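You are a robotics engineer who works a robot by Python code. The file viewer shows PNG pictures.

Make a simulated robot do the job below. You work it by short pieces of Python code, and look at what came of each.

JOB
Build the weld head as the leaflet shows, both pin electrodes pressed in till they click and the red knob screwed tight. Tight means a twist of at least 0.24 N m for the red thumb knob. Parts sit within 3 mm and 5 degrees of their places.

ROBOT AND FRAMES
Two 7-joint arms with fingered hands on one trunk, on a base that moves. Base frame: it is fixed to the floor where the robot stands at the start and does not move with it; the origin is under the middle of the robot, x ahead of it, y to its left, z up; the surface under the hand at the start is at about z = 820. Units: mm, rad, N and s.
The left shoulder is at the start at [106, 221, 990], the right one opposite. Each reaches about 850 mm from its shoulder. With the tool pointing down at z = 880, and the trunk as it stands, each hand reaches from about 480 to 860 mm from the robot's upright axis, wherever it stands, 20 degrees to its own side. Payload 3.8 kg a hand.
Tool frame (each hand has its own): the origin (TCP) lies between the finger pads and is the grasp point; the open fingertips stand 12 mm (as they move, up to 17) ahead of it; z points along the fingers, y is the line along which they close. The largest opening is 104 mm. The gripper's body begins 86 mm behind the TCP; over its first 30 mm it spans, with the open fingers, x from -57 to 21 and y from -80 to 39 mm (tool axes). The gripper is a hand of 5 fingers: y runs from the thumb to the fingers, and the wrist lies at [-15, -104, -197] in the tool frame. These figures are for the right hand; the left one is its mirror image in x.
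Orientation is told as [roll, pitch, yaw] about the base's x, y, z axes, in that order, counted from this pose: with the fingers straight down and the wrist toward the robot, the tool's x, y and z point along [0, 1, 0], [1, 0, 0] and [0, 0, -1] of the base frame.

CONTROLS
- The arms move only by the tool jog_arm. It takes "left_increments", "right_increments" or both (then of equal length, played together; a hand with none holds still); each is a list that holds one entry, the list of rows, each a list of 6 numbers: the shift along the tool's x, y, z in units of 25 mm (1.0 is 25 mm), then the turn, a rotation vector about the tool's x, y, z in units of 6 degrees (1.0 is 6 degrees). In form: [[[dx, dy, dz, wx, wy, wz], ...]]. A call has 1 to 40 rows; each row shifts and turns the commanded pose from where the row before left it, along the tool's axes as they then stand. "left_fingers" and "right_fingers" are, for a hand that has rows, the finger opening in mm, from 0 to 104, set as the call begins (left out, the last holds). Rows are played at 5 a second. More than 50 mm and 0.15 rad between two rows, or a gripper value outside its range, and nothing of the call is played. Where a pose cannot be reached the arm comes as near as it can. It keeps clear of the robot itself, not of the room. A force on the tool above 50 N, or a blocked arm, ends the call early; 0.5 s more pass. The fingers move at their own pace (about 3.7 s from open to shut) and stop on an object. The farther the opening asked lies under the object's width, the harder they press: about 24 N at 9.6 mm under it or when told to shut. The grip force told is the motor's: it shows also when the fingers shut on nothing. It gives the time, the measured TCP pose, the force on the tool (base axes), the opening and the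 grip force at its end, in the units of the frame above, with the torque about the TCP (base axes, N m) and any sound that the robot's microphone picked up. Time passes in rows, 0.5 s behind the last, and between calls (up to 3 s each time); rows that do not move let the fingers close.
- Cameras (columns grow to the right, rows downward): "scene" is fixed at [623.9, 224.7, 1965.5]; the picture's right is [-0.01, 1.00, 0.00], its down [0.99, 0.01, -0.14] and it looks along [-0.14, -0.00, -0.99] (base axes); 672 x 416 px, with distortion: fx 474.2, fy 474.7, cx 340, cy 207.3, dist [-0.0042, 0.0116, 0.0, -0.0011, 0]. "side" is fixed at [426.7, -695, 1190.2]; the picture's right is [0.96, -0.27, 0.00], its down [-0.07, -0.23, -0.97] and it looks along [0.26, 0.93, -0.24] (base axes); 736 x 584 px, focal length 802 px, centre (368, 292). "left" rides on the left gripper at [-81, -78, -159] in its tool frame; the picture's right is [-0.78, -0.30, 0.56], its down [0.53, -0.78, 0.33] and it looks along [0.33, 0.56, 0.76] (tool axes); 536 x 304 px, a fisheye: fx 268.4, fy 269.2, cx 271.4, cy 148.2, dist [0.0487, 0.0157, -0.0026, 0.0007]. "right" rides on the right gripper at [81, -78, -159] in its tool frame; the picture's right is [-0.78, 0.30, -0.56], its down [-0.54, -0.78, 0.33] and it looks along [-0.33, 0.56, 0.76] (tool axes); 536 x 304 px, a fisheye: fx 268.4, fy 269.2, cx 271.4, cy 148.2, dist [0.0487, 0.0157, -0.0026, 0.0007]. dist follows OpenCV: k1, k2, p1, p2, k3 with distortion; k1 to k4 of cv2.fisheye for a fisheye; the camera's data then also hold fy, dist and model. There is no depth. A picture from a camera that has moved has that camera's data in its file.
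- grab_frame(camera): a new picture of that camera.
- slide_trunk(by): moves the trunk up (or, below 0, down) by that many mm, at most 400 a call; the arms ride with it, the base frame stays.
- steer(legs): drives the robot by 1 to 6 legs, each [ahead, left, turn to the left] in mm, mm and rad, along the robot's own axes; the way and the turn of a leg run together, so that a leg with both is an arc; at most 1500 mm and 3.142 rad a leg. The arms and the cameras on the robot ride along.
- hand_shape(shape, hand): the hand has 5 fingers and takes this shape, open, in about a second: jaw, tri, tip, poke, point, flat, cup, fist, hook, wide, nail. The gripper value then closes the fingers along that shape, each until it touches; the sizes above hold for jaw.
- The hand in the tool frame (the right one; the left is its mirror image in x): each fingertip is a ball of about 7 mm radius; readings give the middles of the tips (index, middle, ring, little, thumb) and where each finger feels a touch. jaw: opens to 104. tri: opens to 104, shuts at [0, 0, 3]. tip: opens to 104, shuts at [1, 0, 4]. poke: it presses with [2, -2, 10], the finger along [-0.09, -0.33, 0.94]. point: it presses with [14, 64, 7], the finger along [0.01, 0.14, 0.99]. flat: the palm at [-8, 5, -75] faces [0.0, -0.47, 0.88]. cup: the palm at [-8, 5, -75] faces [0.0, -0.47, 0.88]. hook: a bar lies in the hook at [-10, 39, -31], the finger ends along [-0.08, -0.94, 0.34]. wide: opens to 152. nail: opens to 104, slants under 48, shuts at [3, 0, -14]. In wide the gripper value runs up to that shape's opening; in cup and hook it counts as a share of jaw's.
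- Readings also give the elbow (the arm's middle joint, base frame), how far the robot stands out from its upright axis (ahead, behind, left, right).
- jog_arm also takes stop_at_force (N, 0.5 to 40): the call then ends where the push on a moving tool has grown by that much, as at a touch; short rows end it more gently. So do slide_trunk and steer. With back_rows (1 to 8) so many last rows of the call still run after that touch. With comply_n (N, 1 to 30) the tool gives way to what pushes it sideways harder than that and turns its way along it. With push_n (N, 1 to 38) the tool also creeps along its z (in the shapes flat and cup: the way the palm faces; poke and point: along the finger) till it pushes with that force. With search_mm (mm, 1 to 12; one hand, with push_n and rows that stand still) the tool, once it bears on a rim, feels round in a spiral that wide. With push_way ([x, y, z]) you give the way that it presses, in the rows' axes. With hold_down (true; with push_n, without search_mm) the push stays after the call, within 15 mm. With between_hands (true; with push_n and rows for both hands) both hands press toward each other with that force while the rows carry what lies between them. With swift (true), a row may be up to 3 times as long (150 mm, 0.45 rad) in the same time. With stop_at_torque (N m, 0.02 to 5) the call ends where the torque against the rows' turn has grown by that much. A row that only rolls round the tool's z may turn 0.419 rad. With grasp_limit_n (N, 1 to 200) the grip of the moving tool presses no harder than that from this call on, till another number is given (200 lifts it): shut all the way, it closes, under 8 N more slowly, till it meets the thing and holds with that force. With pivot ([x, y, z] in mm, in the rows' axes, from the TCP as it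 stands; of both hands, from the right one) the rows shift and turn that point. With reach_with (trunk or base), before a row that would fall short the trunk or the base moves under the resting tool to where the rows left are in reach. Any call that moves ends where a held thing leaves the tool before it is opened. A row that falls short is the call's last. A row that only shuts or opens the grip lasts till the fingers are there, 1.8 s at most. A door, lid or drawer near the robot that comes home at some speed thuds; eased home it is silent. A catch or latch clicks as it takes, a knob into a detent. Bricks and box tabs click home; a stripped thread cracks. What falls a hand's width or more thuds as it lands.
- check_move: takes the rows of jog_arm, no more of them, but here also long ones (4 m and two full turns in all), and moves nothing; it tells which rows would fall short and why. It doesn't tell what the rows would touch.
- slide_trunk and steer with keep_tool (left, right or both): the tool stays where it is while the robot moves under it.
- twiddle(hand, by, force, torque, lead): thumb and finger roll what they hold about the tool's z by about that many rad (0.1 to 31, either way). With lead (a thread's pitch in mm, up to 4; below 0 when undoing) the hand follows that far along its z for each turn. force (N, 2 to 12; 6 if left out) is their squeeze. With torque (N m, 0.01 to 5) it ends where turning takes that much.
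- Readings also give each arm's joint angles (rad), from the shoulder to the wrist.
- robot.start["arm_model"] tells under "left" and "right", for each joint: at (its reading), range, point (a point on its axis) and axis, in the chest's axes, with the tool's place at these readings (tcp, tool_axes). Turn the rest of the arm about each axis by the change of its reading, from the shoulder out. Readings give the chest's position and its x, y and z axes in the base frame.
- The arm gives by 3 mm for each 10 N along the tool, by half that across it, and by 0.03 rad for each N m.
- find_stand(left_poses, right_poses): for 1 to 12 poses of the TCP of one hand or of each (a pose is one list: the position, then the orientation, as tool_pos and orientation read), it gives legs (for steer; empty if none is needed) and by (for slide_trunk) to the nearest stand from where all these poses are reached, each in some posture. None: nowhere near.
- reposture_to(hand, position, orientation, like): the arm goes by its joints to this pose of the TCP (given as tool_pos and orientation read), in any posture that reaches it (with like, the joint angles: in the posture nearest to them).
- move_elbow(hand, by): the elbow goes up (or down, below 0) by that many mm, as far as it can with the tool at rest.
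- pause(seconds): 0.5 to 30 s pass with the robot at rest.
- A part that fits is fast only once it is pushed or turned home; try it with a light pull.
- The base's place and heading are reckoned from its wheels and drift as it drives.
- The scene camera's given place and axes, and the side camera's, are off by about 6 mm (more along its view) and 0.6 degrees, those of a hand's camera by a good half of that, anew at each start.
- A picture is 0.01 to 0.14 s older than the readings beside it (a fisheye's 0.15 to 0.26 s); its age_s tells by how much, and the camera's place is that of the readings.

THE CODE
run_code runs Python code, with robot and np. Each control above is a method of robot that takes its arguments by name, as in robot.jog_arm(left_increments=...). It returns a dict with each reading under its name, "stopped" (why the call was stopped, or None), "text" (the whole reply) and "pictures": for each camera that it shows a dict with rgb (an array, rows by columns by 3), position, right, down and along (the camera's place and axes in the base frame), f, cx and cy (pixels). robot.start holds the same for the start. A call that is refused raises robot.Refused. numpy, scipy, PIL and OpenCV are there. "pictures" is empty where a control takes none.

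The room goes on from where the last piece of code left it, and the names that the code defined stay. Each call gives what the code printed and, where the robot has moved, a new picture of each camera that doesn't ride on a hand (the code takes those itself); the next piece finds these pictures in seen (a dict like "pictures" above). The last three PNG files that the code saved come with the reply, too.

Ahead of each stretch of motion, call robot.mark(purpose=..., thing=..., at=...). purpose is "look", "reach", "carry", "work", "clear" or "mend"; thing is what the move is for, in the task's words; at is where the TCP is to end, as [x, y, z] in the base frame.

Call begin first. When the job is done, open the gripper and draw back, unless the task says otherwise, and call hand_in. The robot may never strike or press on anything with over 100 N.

Request:
begin()

```text
The code runs in /workdir/runs/start0.
time_s: 0.0
left_tool_pos: [465.1, 388.2, 1181.1]
left_orientation: [0.0, -0.001, -0.001]
left_wrist_force: [0.6, -0.3, 0.5]
left_wrist_torque: [0.01, -0.02, 0.03]
left_grip_width: 103.7
left_gripper_force: 0.1
left_shape: jaw
left_fingertips: [[-6.7, 58.6, 2.6], [10.9, 59.5, 4.5], [27.9, 59.6, -0.6], [43.4, 56.7, -18.8], [0.4, -59.1, 2.3]]
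left_joint angles: [2.62, 1.14, -1.183, 1.482, 1.555, -2.011, 0.344]
left_elbow: [211.0, 477.1, 1096.7]
right_tool_pos: [512.6, -40.6, 1103.6]
right_orientation: [0.0, -0.001, 0.002]
right_wrist_force: [0.1, -0.1, 1.3]
right_wrist_torque: [0.01, -0.01, 0.04]
right_grip_width: 103.5
right_gripper_force: 0.0
right_shape: jaw
right_fingertips: [[5.9, 57.8, 2.8], [-11.0, 59.0, 4.1], [-29.0, 58.9, 0.1], [-43.2, 57.2, -18.1], [0.5, -58.3, 1.6]]
right_joint angles: [2.274, 0.405, -1.026, 1.653, -1.824, 2.005, -2.023]
right_elbow: [361.2, -312.8, 1101.4]
trunk travel left (down, up): [-91.0, 365.0]
robot x, y, heading: [0.6, -3.3, 0.002]
stands out: [589.0, 316.0, 541.0, 388.0]
chest position: [69.8, 0.1, 1003.4]
chest axes: [[0.9406, 0.0, -0.3396], [0.0, 1.0, -0.0001], [0.3396, 0.0001, 0.9406]]
at 0 s; pictures: scene, side
```

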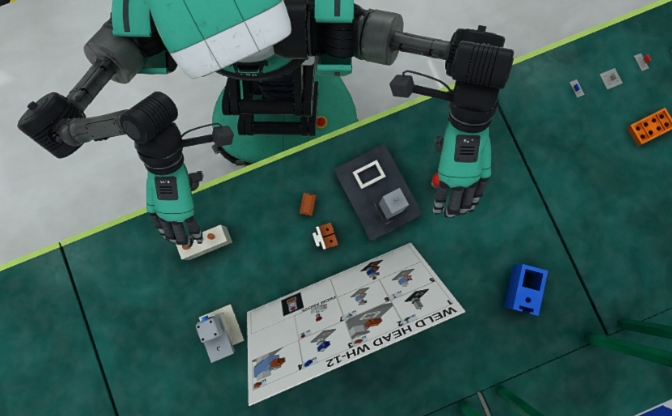

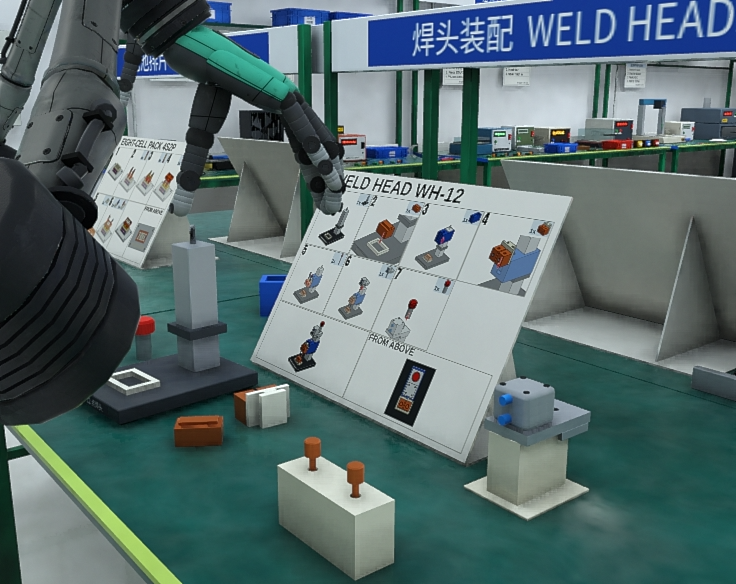

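```python
from PIL import Image
import cv2, os
print(robot.start.keys())
print({k:(v if k!='rgb' else v.shape) for k,v in robot.start['pictures']['scene'].items()})
print(robot.start['arm_model'])
def sv(a,name,box=None,s=1):
    im=Image.fromarray(a)
    if box: im=im.crop(box)
    if s!=1: im=im.resize((int(im.width*s),int(im.height*s)),Image.LANCZOS)
    im.save(name)
r=robot.grab_frame(camera='left'); print(r.keys()); L=r['pictures']['left']
print({k:(v if k!='rgb' else v.shape) for k,v in L.items()})
R=robot.grab_frame(camera='right')['pictures']['right']
sv(L['rgb'],'l.png',s=2); sv(R['rgb'],'r.png',s=2)
sv(robot.start['pictures']['side']['rgb'],'s.png',(240,160,590,470),4)
```

```text
dict_keys(['stopped', 'text', 'time_s', 'left_tool_pos', 'left_orientation', 'left_wrist_force', 'left_wrist_torque', 'left_grip_width', 'left_gripper_force', 'left_shape', 'left_fingertips', 'left_joint angles', 'left_elbow', 'right_tool_pos', 'right_orientation', 'right_wrist_force', 'right_wrist_torque', 'right_grip_width', 'right_gripper_force', 'right_shape', 'right_fingertips', 'right_joint angles', 'right_elbow', 'trunk travel left (down, up)', 'robot x, y, heading', 'stands out', 'chest position', 'chest axes', 'pictures', 'arm_model'])
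{'position': array([ 623.9,  224.7, 1965.5]), 'right': array([-0.0098,  1.    ,  0.    ]), 'down': array([ 0.9906,  0.0097, -0.1362]), 'along': array([-0.1361, -0.0013, -0.9907]), 'f': 474.2, 'cx': 340.0, 'cy': 207.3, 'fy': 474.7, 'dist': array([-0.0042,  0.0116,  0.    , -0.0011,  0.    ]), 'model': 'radial', 'age_s': 0.095, 'rgb': (416, 672, 3)}
{'left': {'at': [2.61904, 1.1397, -1.18316, 1.48231, 1.55509, -2.0101, 0.34383], 'range': [[-1.15192, 2.96706], [-0.40143, 2.56563], [-2.56563, 2.56563], [0.03491, 2.51327], [-2.86234, 2.86234], [-2.00713, 2.00713], [-3.00197, 3.00197]], 'point': [[39.6, 152.0, 0.2], [39.6, 221.0, 0.2], [57.8, 300.6, 31.9], [103.2, 474.9, 133.1], [120.6, 470.6, 240.7], [145.1, 402.6, 451.6], [191.2, 402.6, 421.6]], 'axis': [[0.0, -1.0, -0.0001], [-0.8667, -0.0001, 0.4988], [-0.2084, -0.9085, -0.3623], [0.9737, -0.1579, -0.1641], [-0.11, 0.3051, -0.9459], [-0.1842, -0.9415, -0.2823], [-0.8372, -0.0001, 0.5468]], 'slides': [False, False, False, False, False, False, False], 'tcp': [310.3, 387.6, 301.6], 'tool_axes': [[-0.0002, 1.0, 0.0], [0.9406, 0.0002, 0.3396], [0.3396, 0.0001, -0.9406]]}, 'right': {'at': [2.27347, 0.40544, -1.02625, 1.65352, -1.82439, 2.00503, -2.02336], 'range': [[-1.15192, 2.96706], [-0.40143, 2.56563], [-2.56563, 2.56563], [0.03491, 2.51327], [-2.86234, 2.86234], [-2.00713, 2.00713], [-3.00197, 3.00197]], 'point': [[39.6, -152.2, 0.1], [39.6, -221.2, 0.1], [101.0, -255.8, 52.2], [242.0, -313.1, 191.8], [248.3, -237.2, 269.8], [218.1, -55.3, 395.2], [264.1, -55.3, 365.1]], 'axis': [[0.0, -1.0, -0.0001], [0.6466, 0.0001, -0.7628], [0.701, -0.3945, 0.5941], [-0.7089, -0.4761, 0.5203], [-0.1353, 0.8158, 0.5623], [-0.4922, 0.4372, -0.7528], [0.837, 0.0002, -0.5471]], 'slides': [False, False, False, False, False, False, False], 'tcp':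 [383.3, -40.2, 245.1], 'tool_axes': [[-0.0003, 1.0, 0.0], [0.9407, 0.0003, 0.3392], [0.3392, 0.0001, -0.9407]]}}
dict_keys(['stopped', 'text', 'taken', 'pictures'])
{'position': array([ 387.5,  305.7, 1340.1]), 'right': array([-0.297 , -0.7758, -0.5566]), 'down': array([-0.7768,  0.5353, -0.3318]), 'along': array([ 0.5554,  0.3339, -0.7616]), 'f': 268.4, 'cx': 271.4, 'cy': 148.2, 'fy': 269.2, 'dist': array([ 0.0487,  0.0157, -0.0026,  0.0007]), 'model': 'fisheye', 'age_s': 0.217, 'rgb': (304, 536, 3)}
at 0 s; pictures: l.png, r.png, s.png
```

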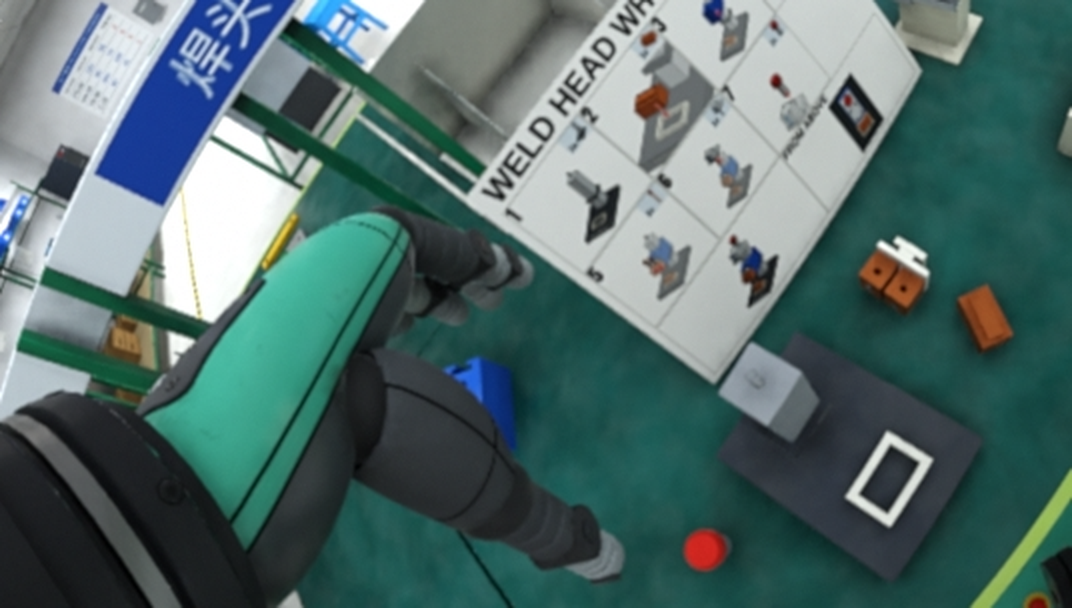

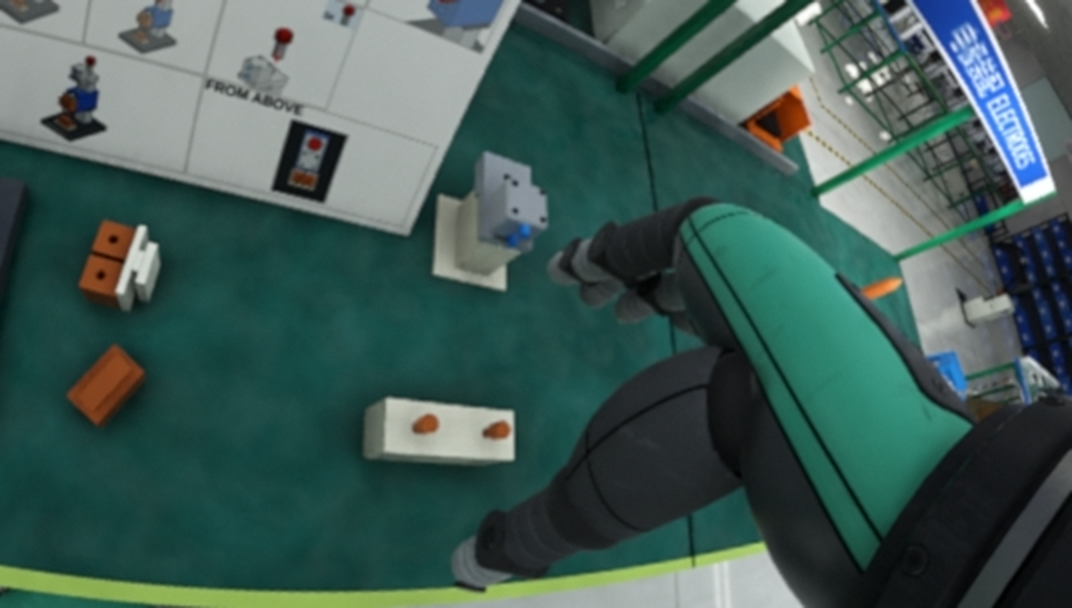

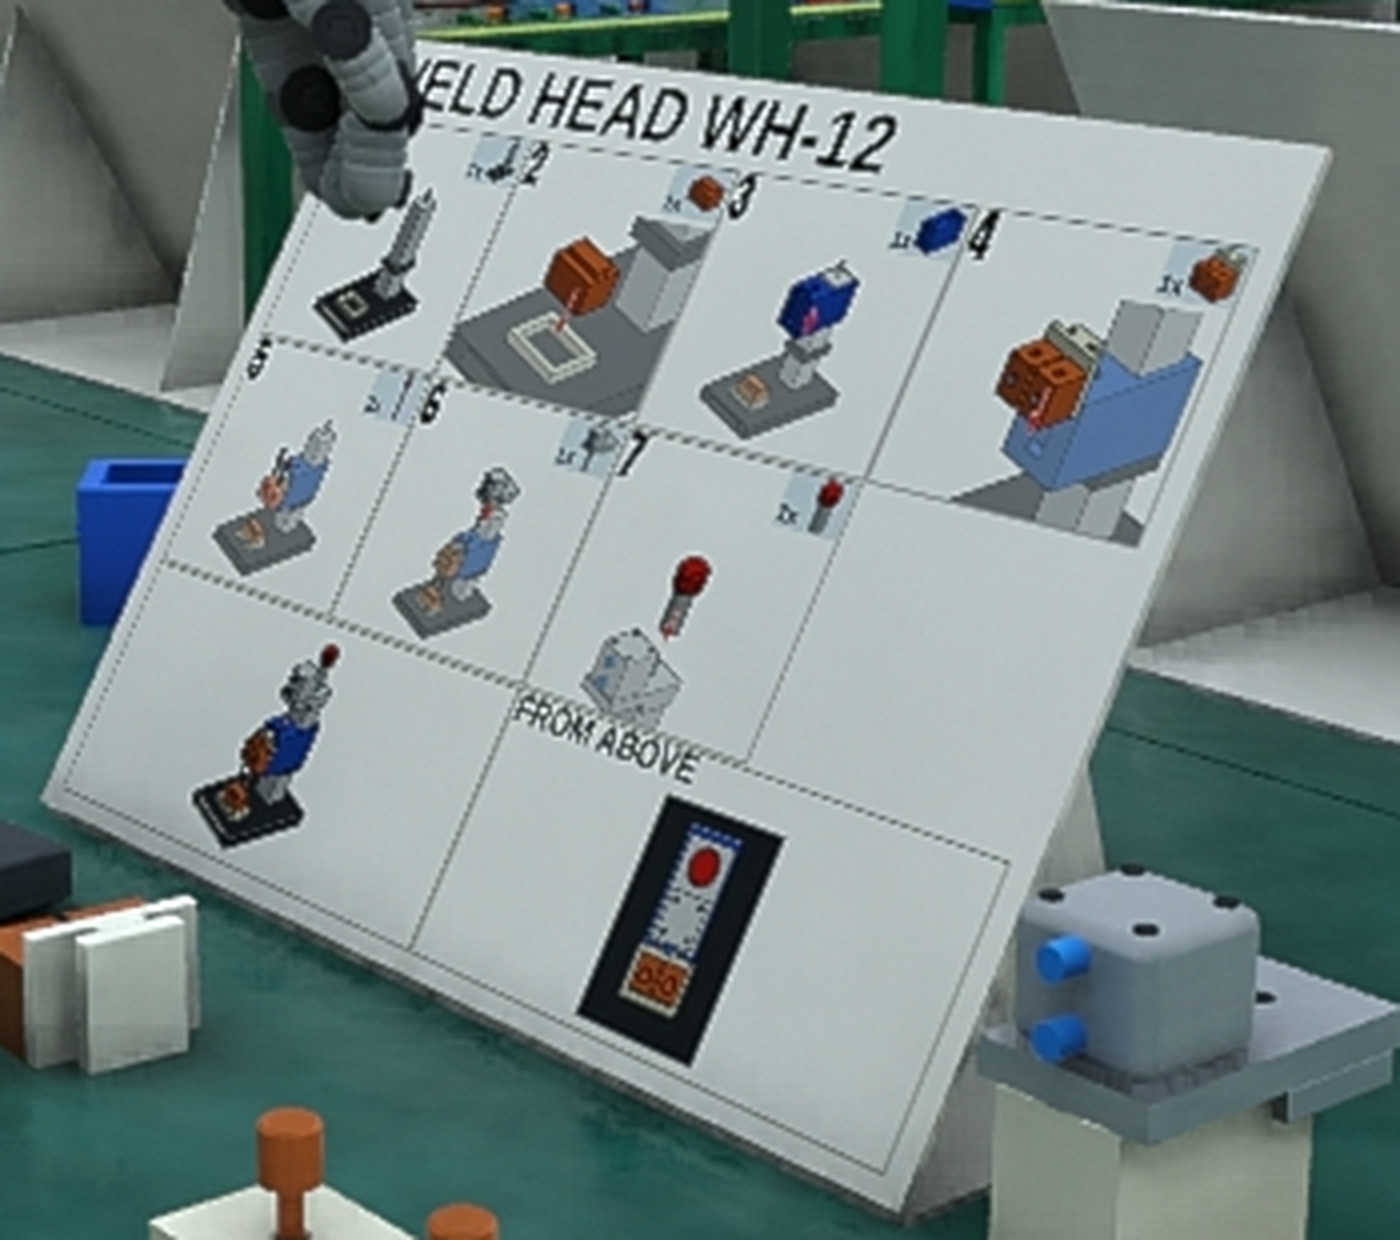

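```python
def grab(cam,n=6):
    ps=[robot.grab_frame(camera=cam)['pictures'][cam] for _ in range(n)]
    p=dict(ps[-1]); p['rgb']=np.clip(np.mean([q['rgb'].astype(float) for q in ps],0)+.5,0,255).astype(np.uint8)
    return p
S0=grab('scene',10); D0=grab('side',10); L0=grab('left',10); R0=grab('right',10)
sv(S0['rgb'],'a.png',(280,130,450,270),8)
sv(D0['rgb'],'b.png',(70,210,320,470),5)
sv(D0['rgb'],'c.png',(260,360,610,584),4)
```

```text
at 0 s; pictures: a.png, b.png, c.png
```

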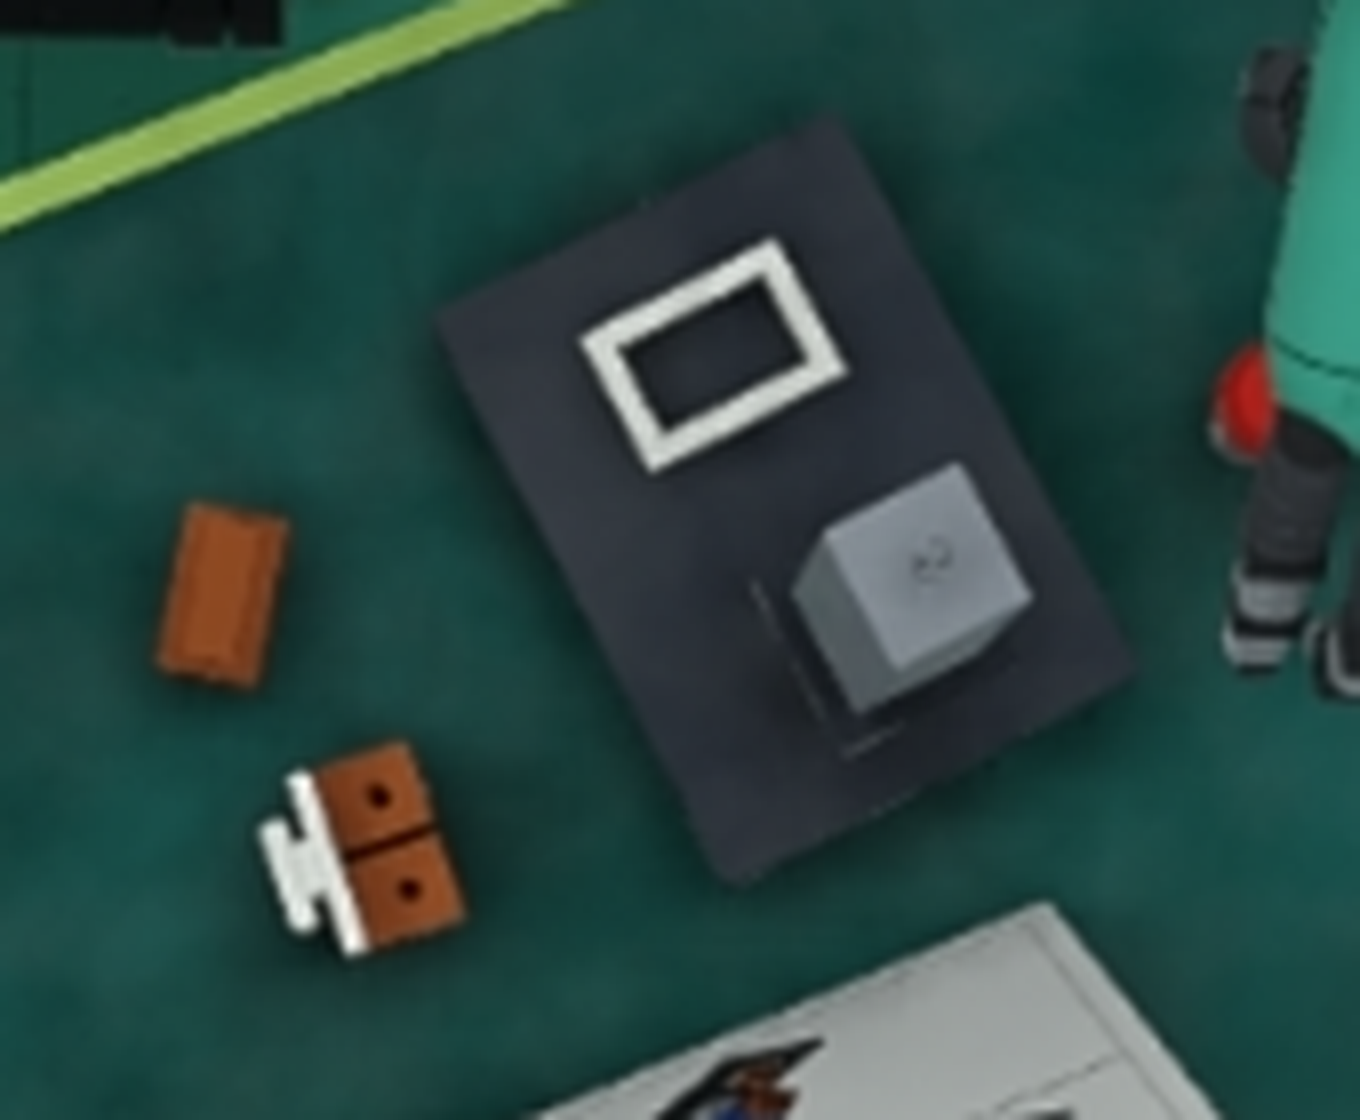

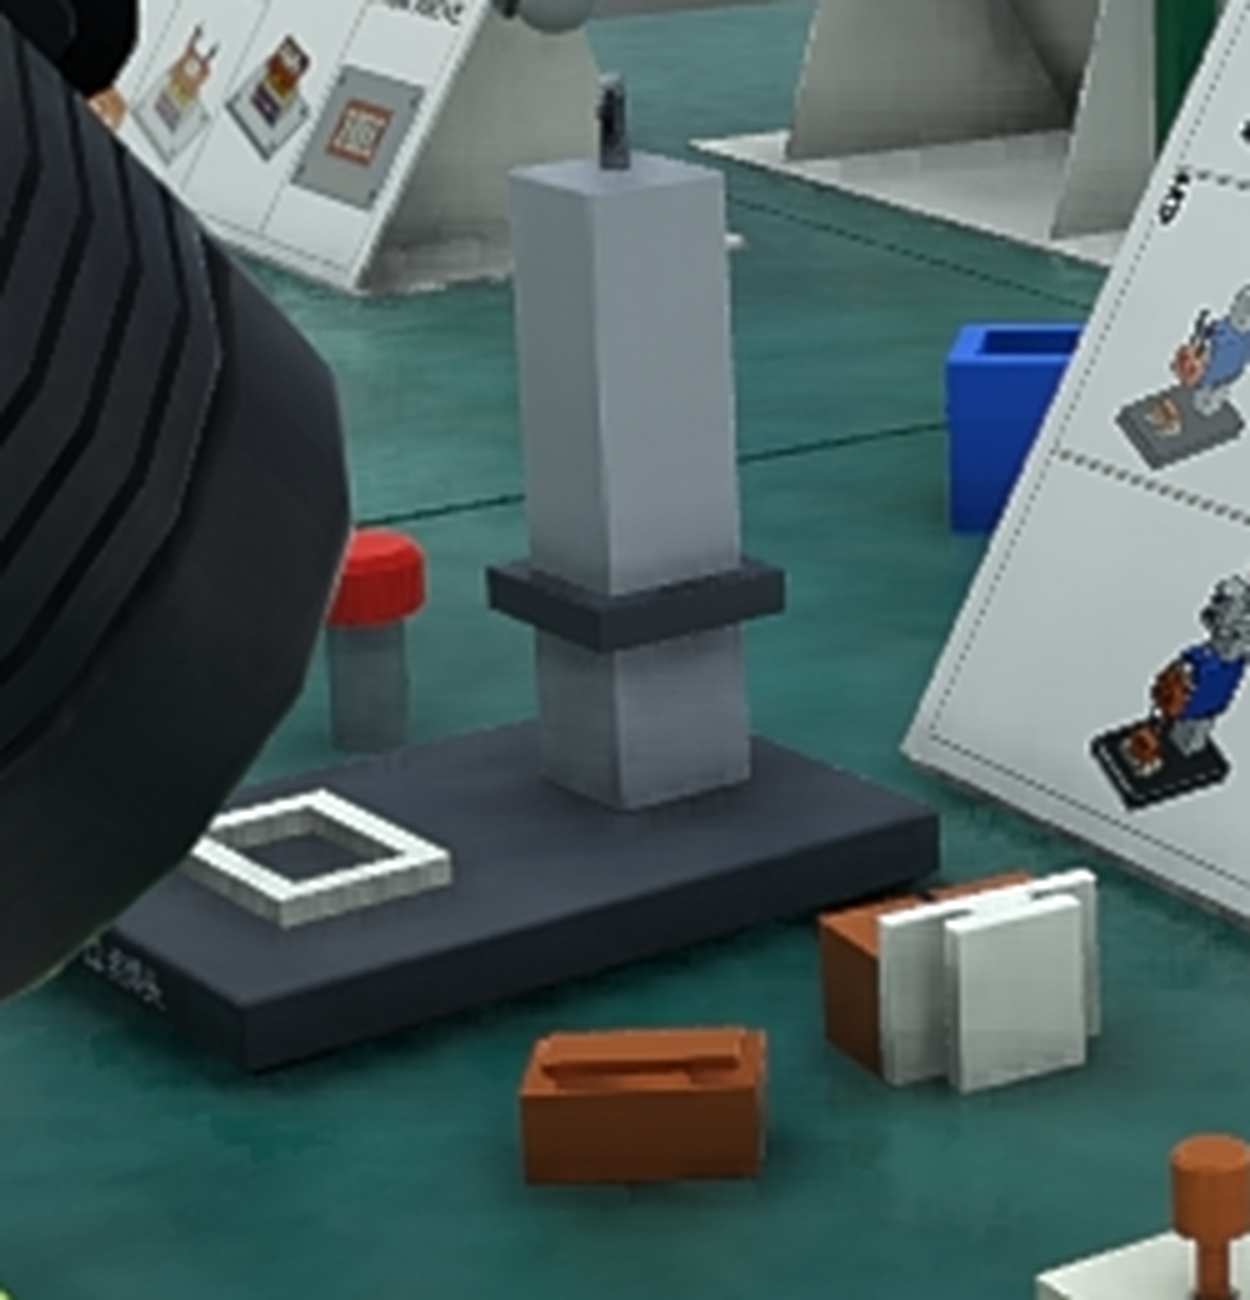

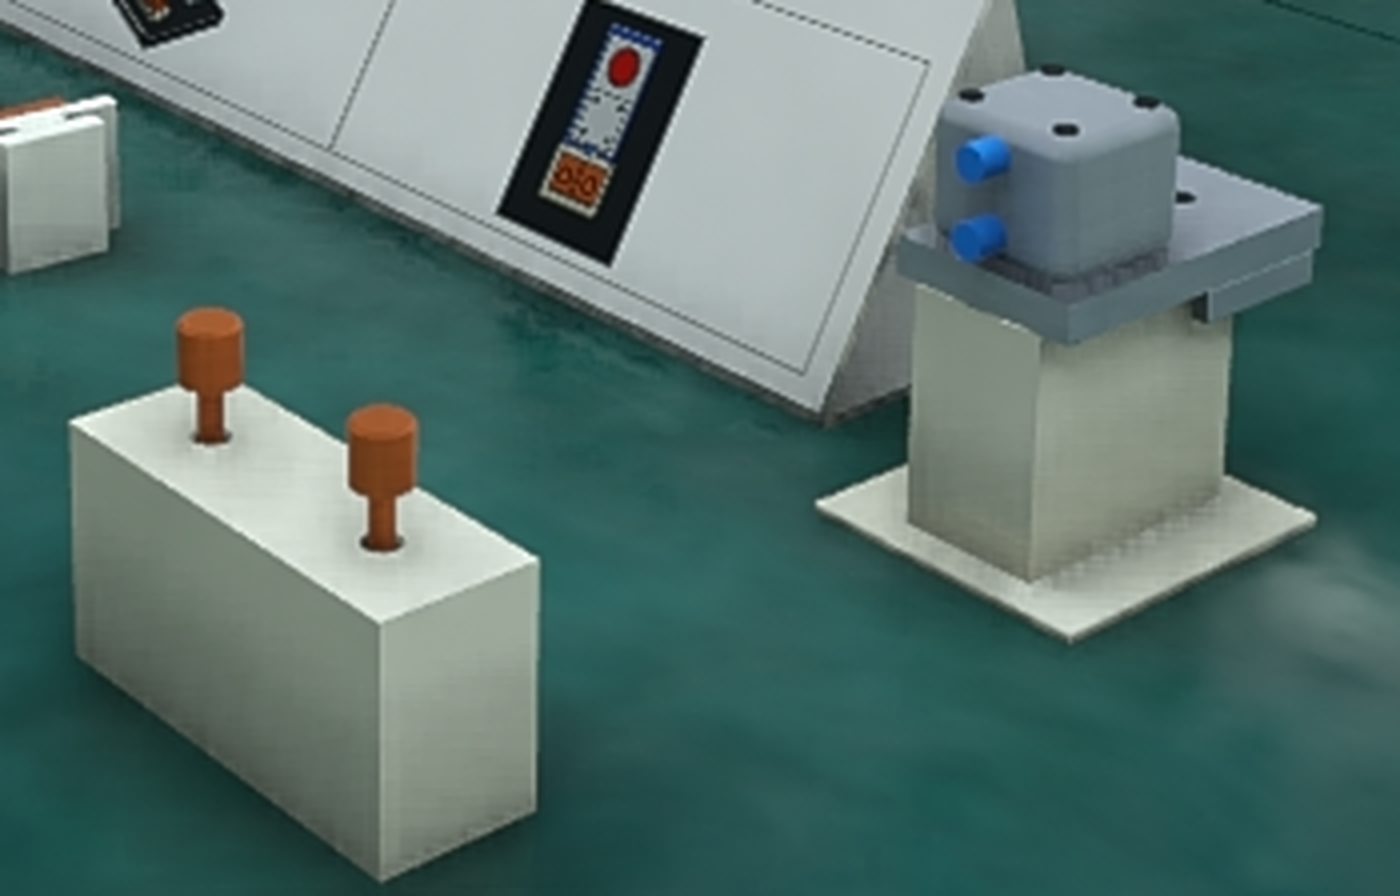

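```python
sv(S0['rgb'],'a.png',(490,250,570,330),14)
sv(S0['rgb'],'b.png',(165,210,275,375),8)
src=np.float32([[321,165],[573,197],[466,464],[250,360]])
dst=np.float32([[0,0],[1600,0],[1600,1100],[0,1100]])
H=cv2.getPerspectiveTransform(src,dst)
sv(cv2.warpPerspective(D0['rgb'],H,(1600,1100),flags=cv2.INTER_LANCZOS4),'c.png')
```

```text
at 0 s; pictures: a.png, b.png, c.png
```

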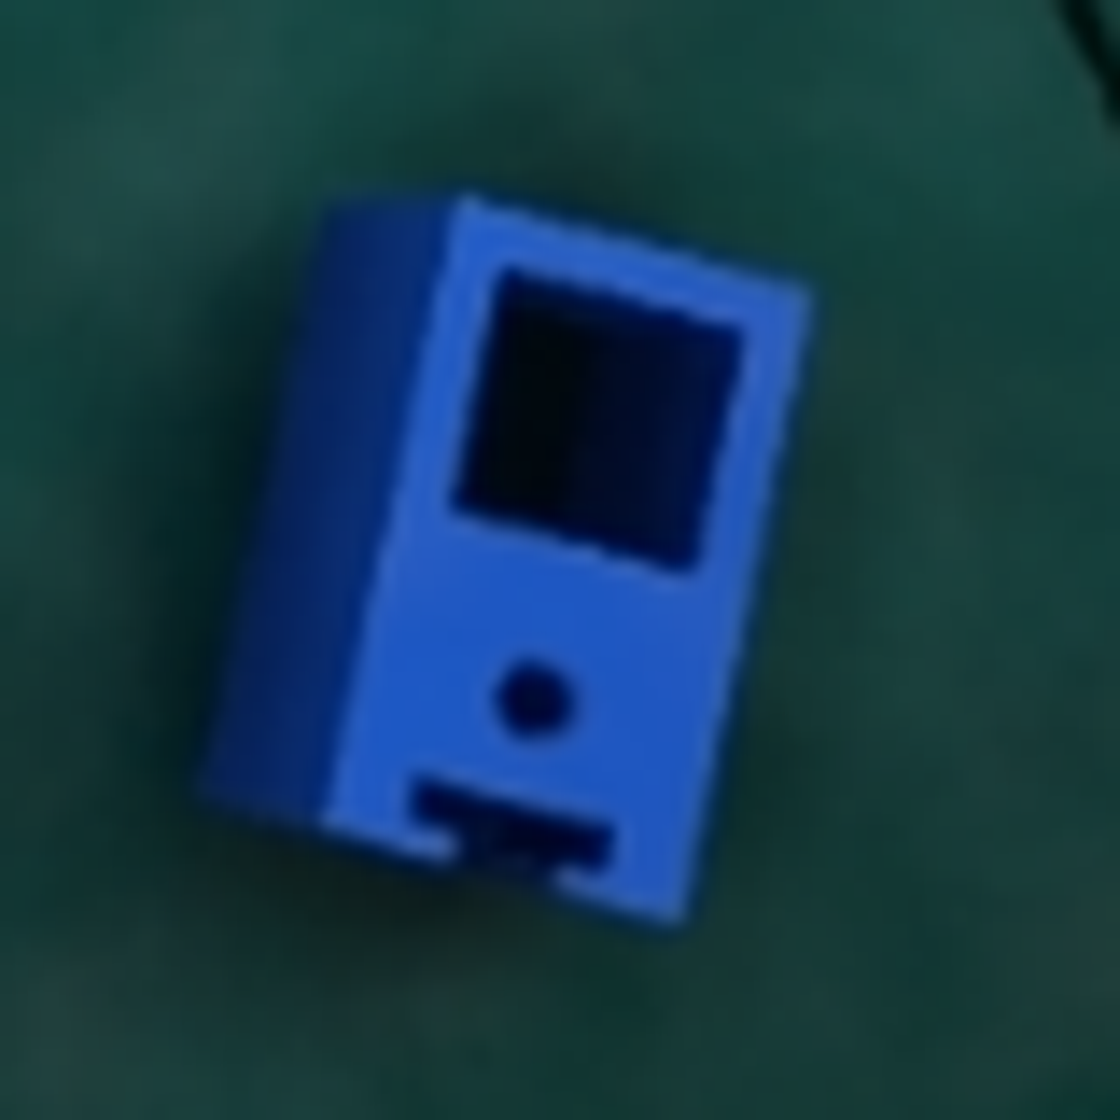

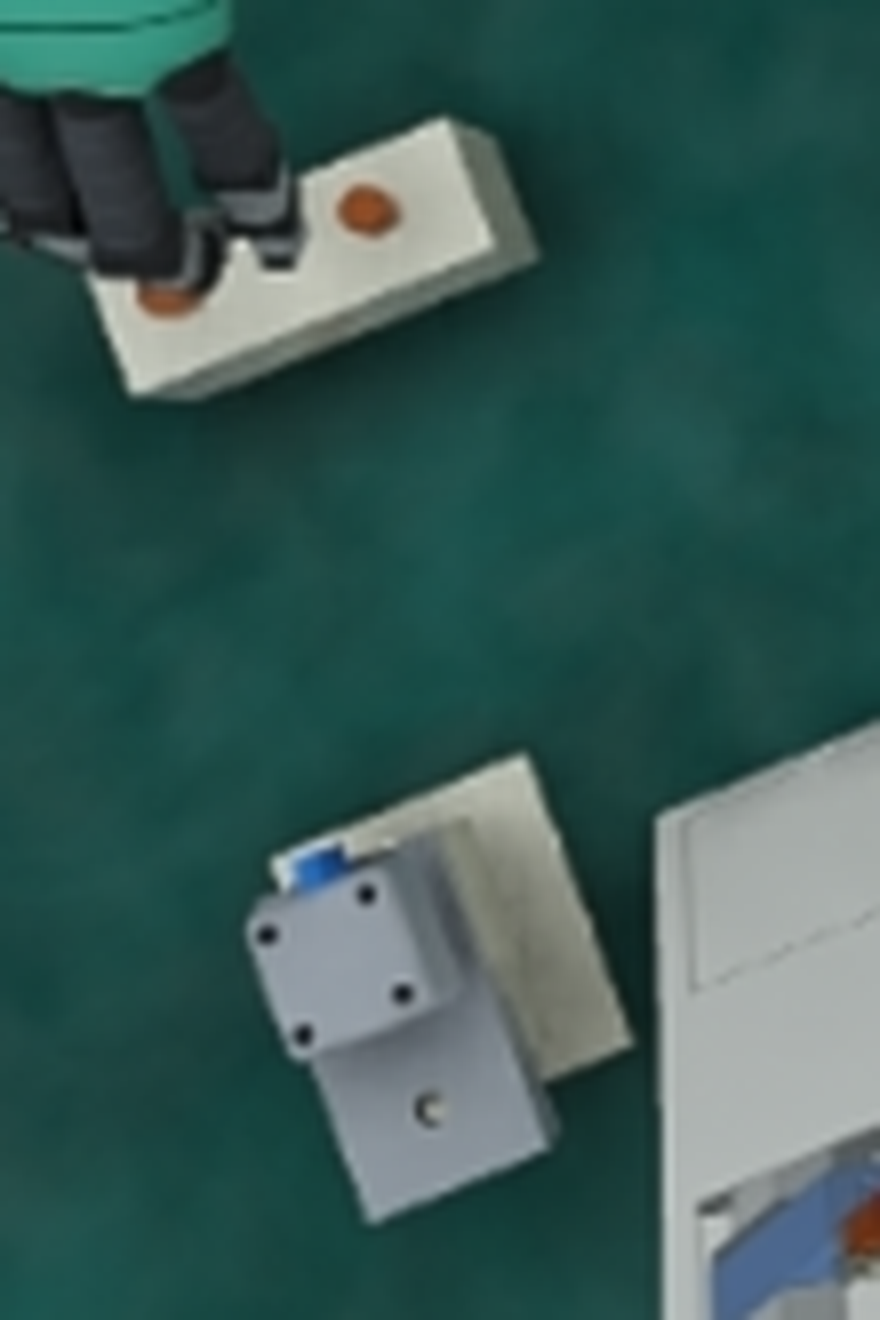

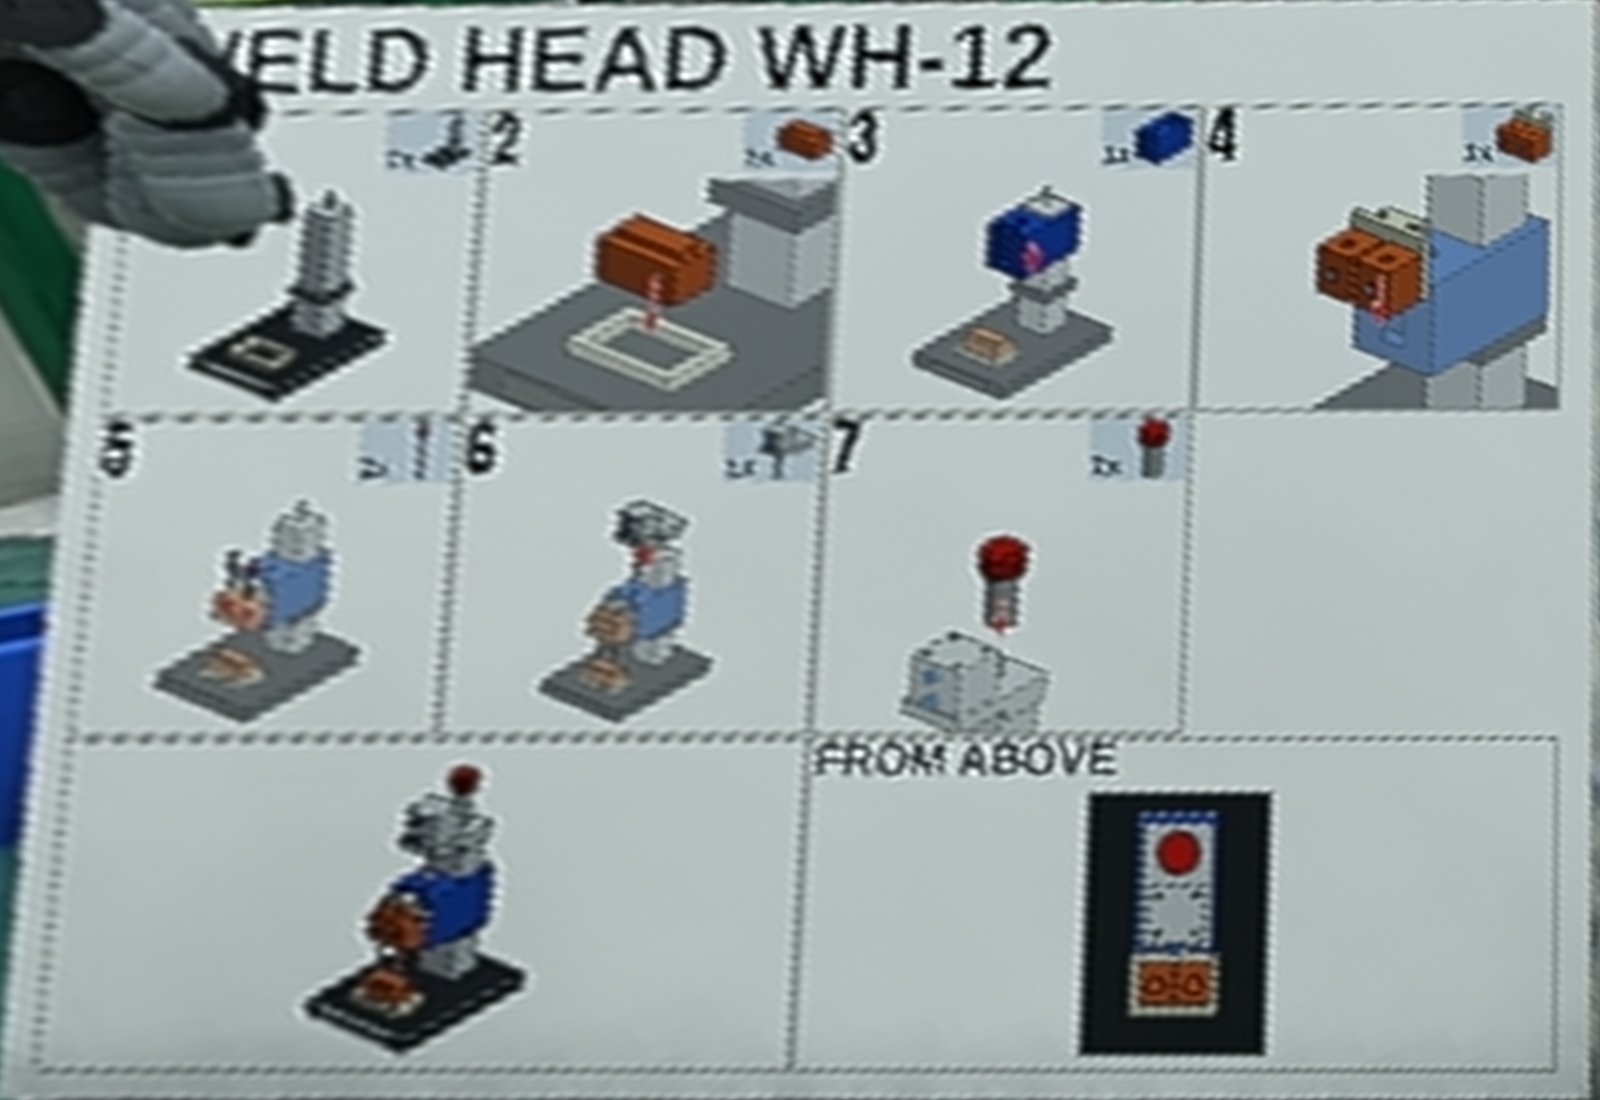

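```python
from scipy.spatial.transform import Rotation as Rot
from scipy.optimize import least_squares
np.set_printoptions(precision=2,suppress=True,linewidth=160)
def camR(p): 
    M=np.array([p['right'],p['down'],p['along']]); u,s,v=np.linalg.svd(M); return u@v
def proj(p,X):
    X=np.atleast_2d(np.array(X,float)); c=(X-p['position'])@camR(p).T
    x=c[:,0]/c[:,2]; y=c[:,1]/c[:,2]; m=p.get('model'); d=p.get('dist')
    if m=='fisheye':
        r=np.hypot(c[:,0],c[:,1])+1e-12; t=np.arctan2(r,c[:,2]); td=t*(1+d[0]*t**2+d[1]*t**4+d[2]*t**6+d[3]*t**8); x=c[:,0]*td/r; y=c[:,1]*td/r
    elif m=='radial':
        r2=x*x+y*y; k=1+d[0]*r2+d[1]*r2**2+d[4]*r2**3
        x,y=x*k+2*d[2]*x*y+d[3]*(r2+2*x*x), y*k+d[2]*(r2+2*y*y)+2*d[3]*x*y
    return np.stack([p['f']*x+p['cx'],p.get('fy',p['f'])*y+p['cy']],1)
def ray(p,uv):
    x=(uv[0]-p['cx'])/p['f']; y=(uv[1]-p['cy'])/p.get('fy',p['f']); m=p.get('model'); d=p.get('dist')
    if m=='fisheye':
        td=np.hypot(x,y)+1e-12; t=td
        for _ in range(30): t=td/(1+d[0]*t**2+d[1]*t**4+d[2]*t**6+d[3]*t**8)
        v=np.array([np.sin(t)*x/td,np.sin(t)*y/td,np.cos(t)])
    elif m=='radial':
        q=cv2.undistortPoints(np.array([[[x,y]]],float),np.eye(3),d)[0,0]; v=np.array([q[0],q[1],1])
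    else: v=np.array([x,y,1.])
    v=camR(p).T@v; return v/np.linalg.norm(v)
def onz(p,uv,z):
    v=ray(p,uv); return p['position']+v*(z-p['position'][2])/v[2]
def tri(obs):
    A=np.zeros((3,3));b=np.zeros(3)
    for p,uv in obs:
        v=ray(p,uv);M=np.eye(3)-np.outer(v,v);A+=M;b+=M@p['position']
    X=np.linalg.solve(A,b); return X,[ (proj(p,X)[0]-uv).round(1).tolist() for p,uv in obs]
def cp(box,s,u,v): return np.array([box[0]+u/s-.5,box[1]+v/s-.5])
from PIL import ImageDraw
def zoom(p,name,box,s,pts=None,lines=None,grid=10,gain=1):
    a=p['rgb']
    if gain!=1: a=(255*(a/255.)**(1/gain)).astype(np.uint8)
    im=Image.fromarray(a).crop(box); im=im.resize((int(im.width*s),int(im.height*s)),Image.BICUBIC); d=ImageDraw.Draw(im)
    T=lambda q:((q[0]-box[0]+.5)*s,(q[1]-box[1]+.5)*s)
    if grid:
        for u in range(-(-box[0]//grid)*grid,box[2],grid):
            x=T((u,0))[0]; d.line([(x,0),(x,8)],fill='yellow'); d.text((x+2,8),str(u),fill='yellow')
        for v in range(-(-box[1]//grid)*grid,box[3],grid):
            y=T((0,v))[1]; d.line([(0,y),(8,y)],fill='yellow'); d.text((10,y-4),str(v),fill='yellow')
    if pts is not None:
        for q in proj(p,pts):
            x,y=T(q); d.line([(x-5,y),(x+5,y)],fill='magenta'); d.line([(x,y-5),(x,y+5)],fill='magenta')
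    if lines is not None:
        for l in lines:
            d.line([T(q) for q in proj(p,l)],fill='yellow')
    im.save(name)
print({k:v for k,v in D0.items() if k!='rgb'})
zoom(L0,'a.png',(330,105,520,300),7)
zoom(R0,'b.png',(0,80,110,230),8)
zoom(R0,'c.png',(170,60,330,304),6)
```

```text
{'position': array([ 426.7, -695. , 1190.2]), 'right': array([ 0.96, -0.27,  0.  ]), 'down': array([-0.07, -0.23, -0.97]), 'along': array([ 0.26,  0.93, -0.24]), 'f': 802.3, 'cx': 368.0, 'cy': 292.0, 'age_s': 0.078}
at 0 s; pictures: a.png, b.png, c.png
```

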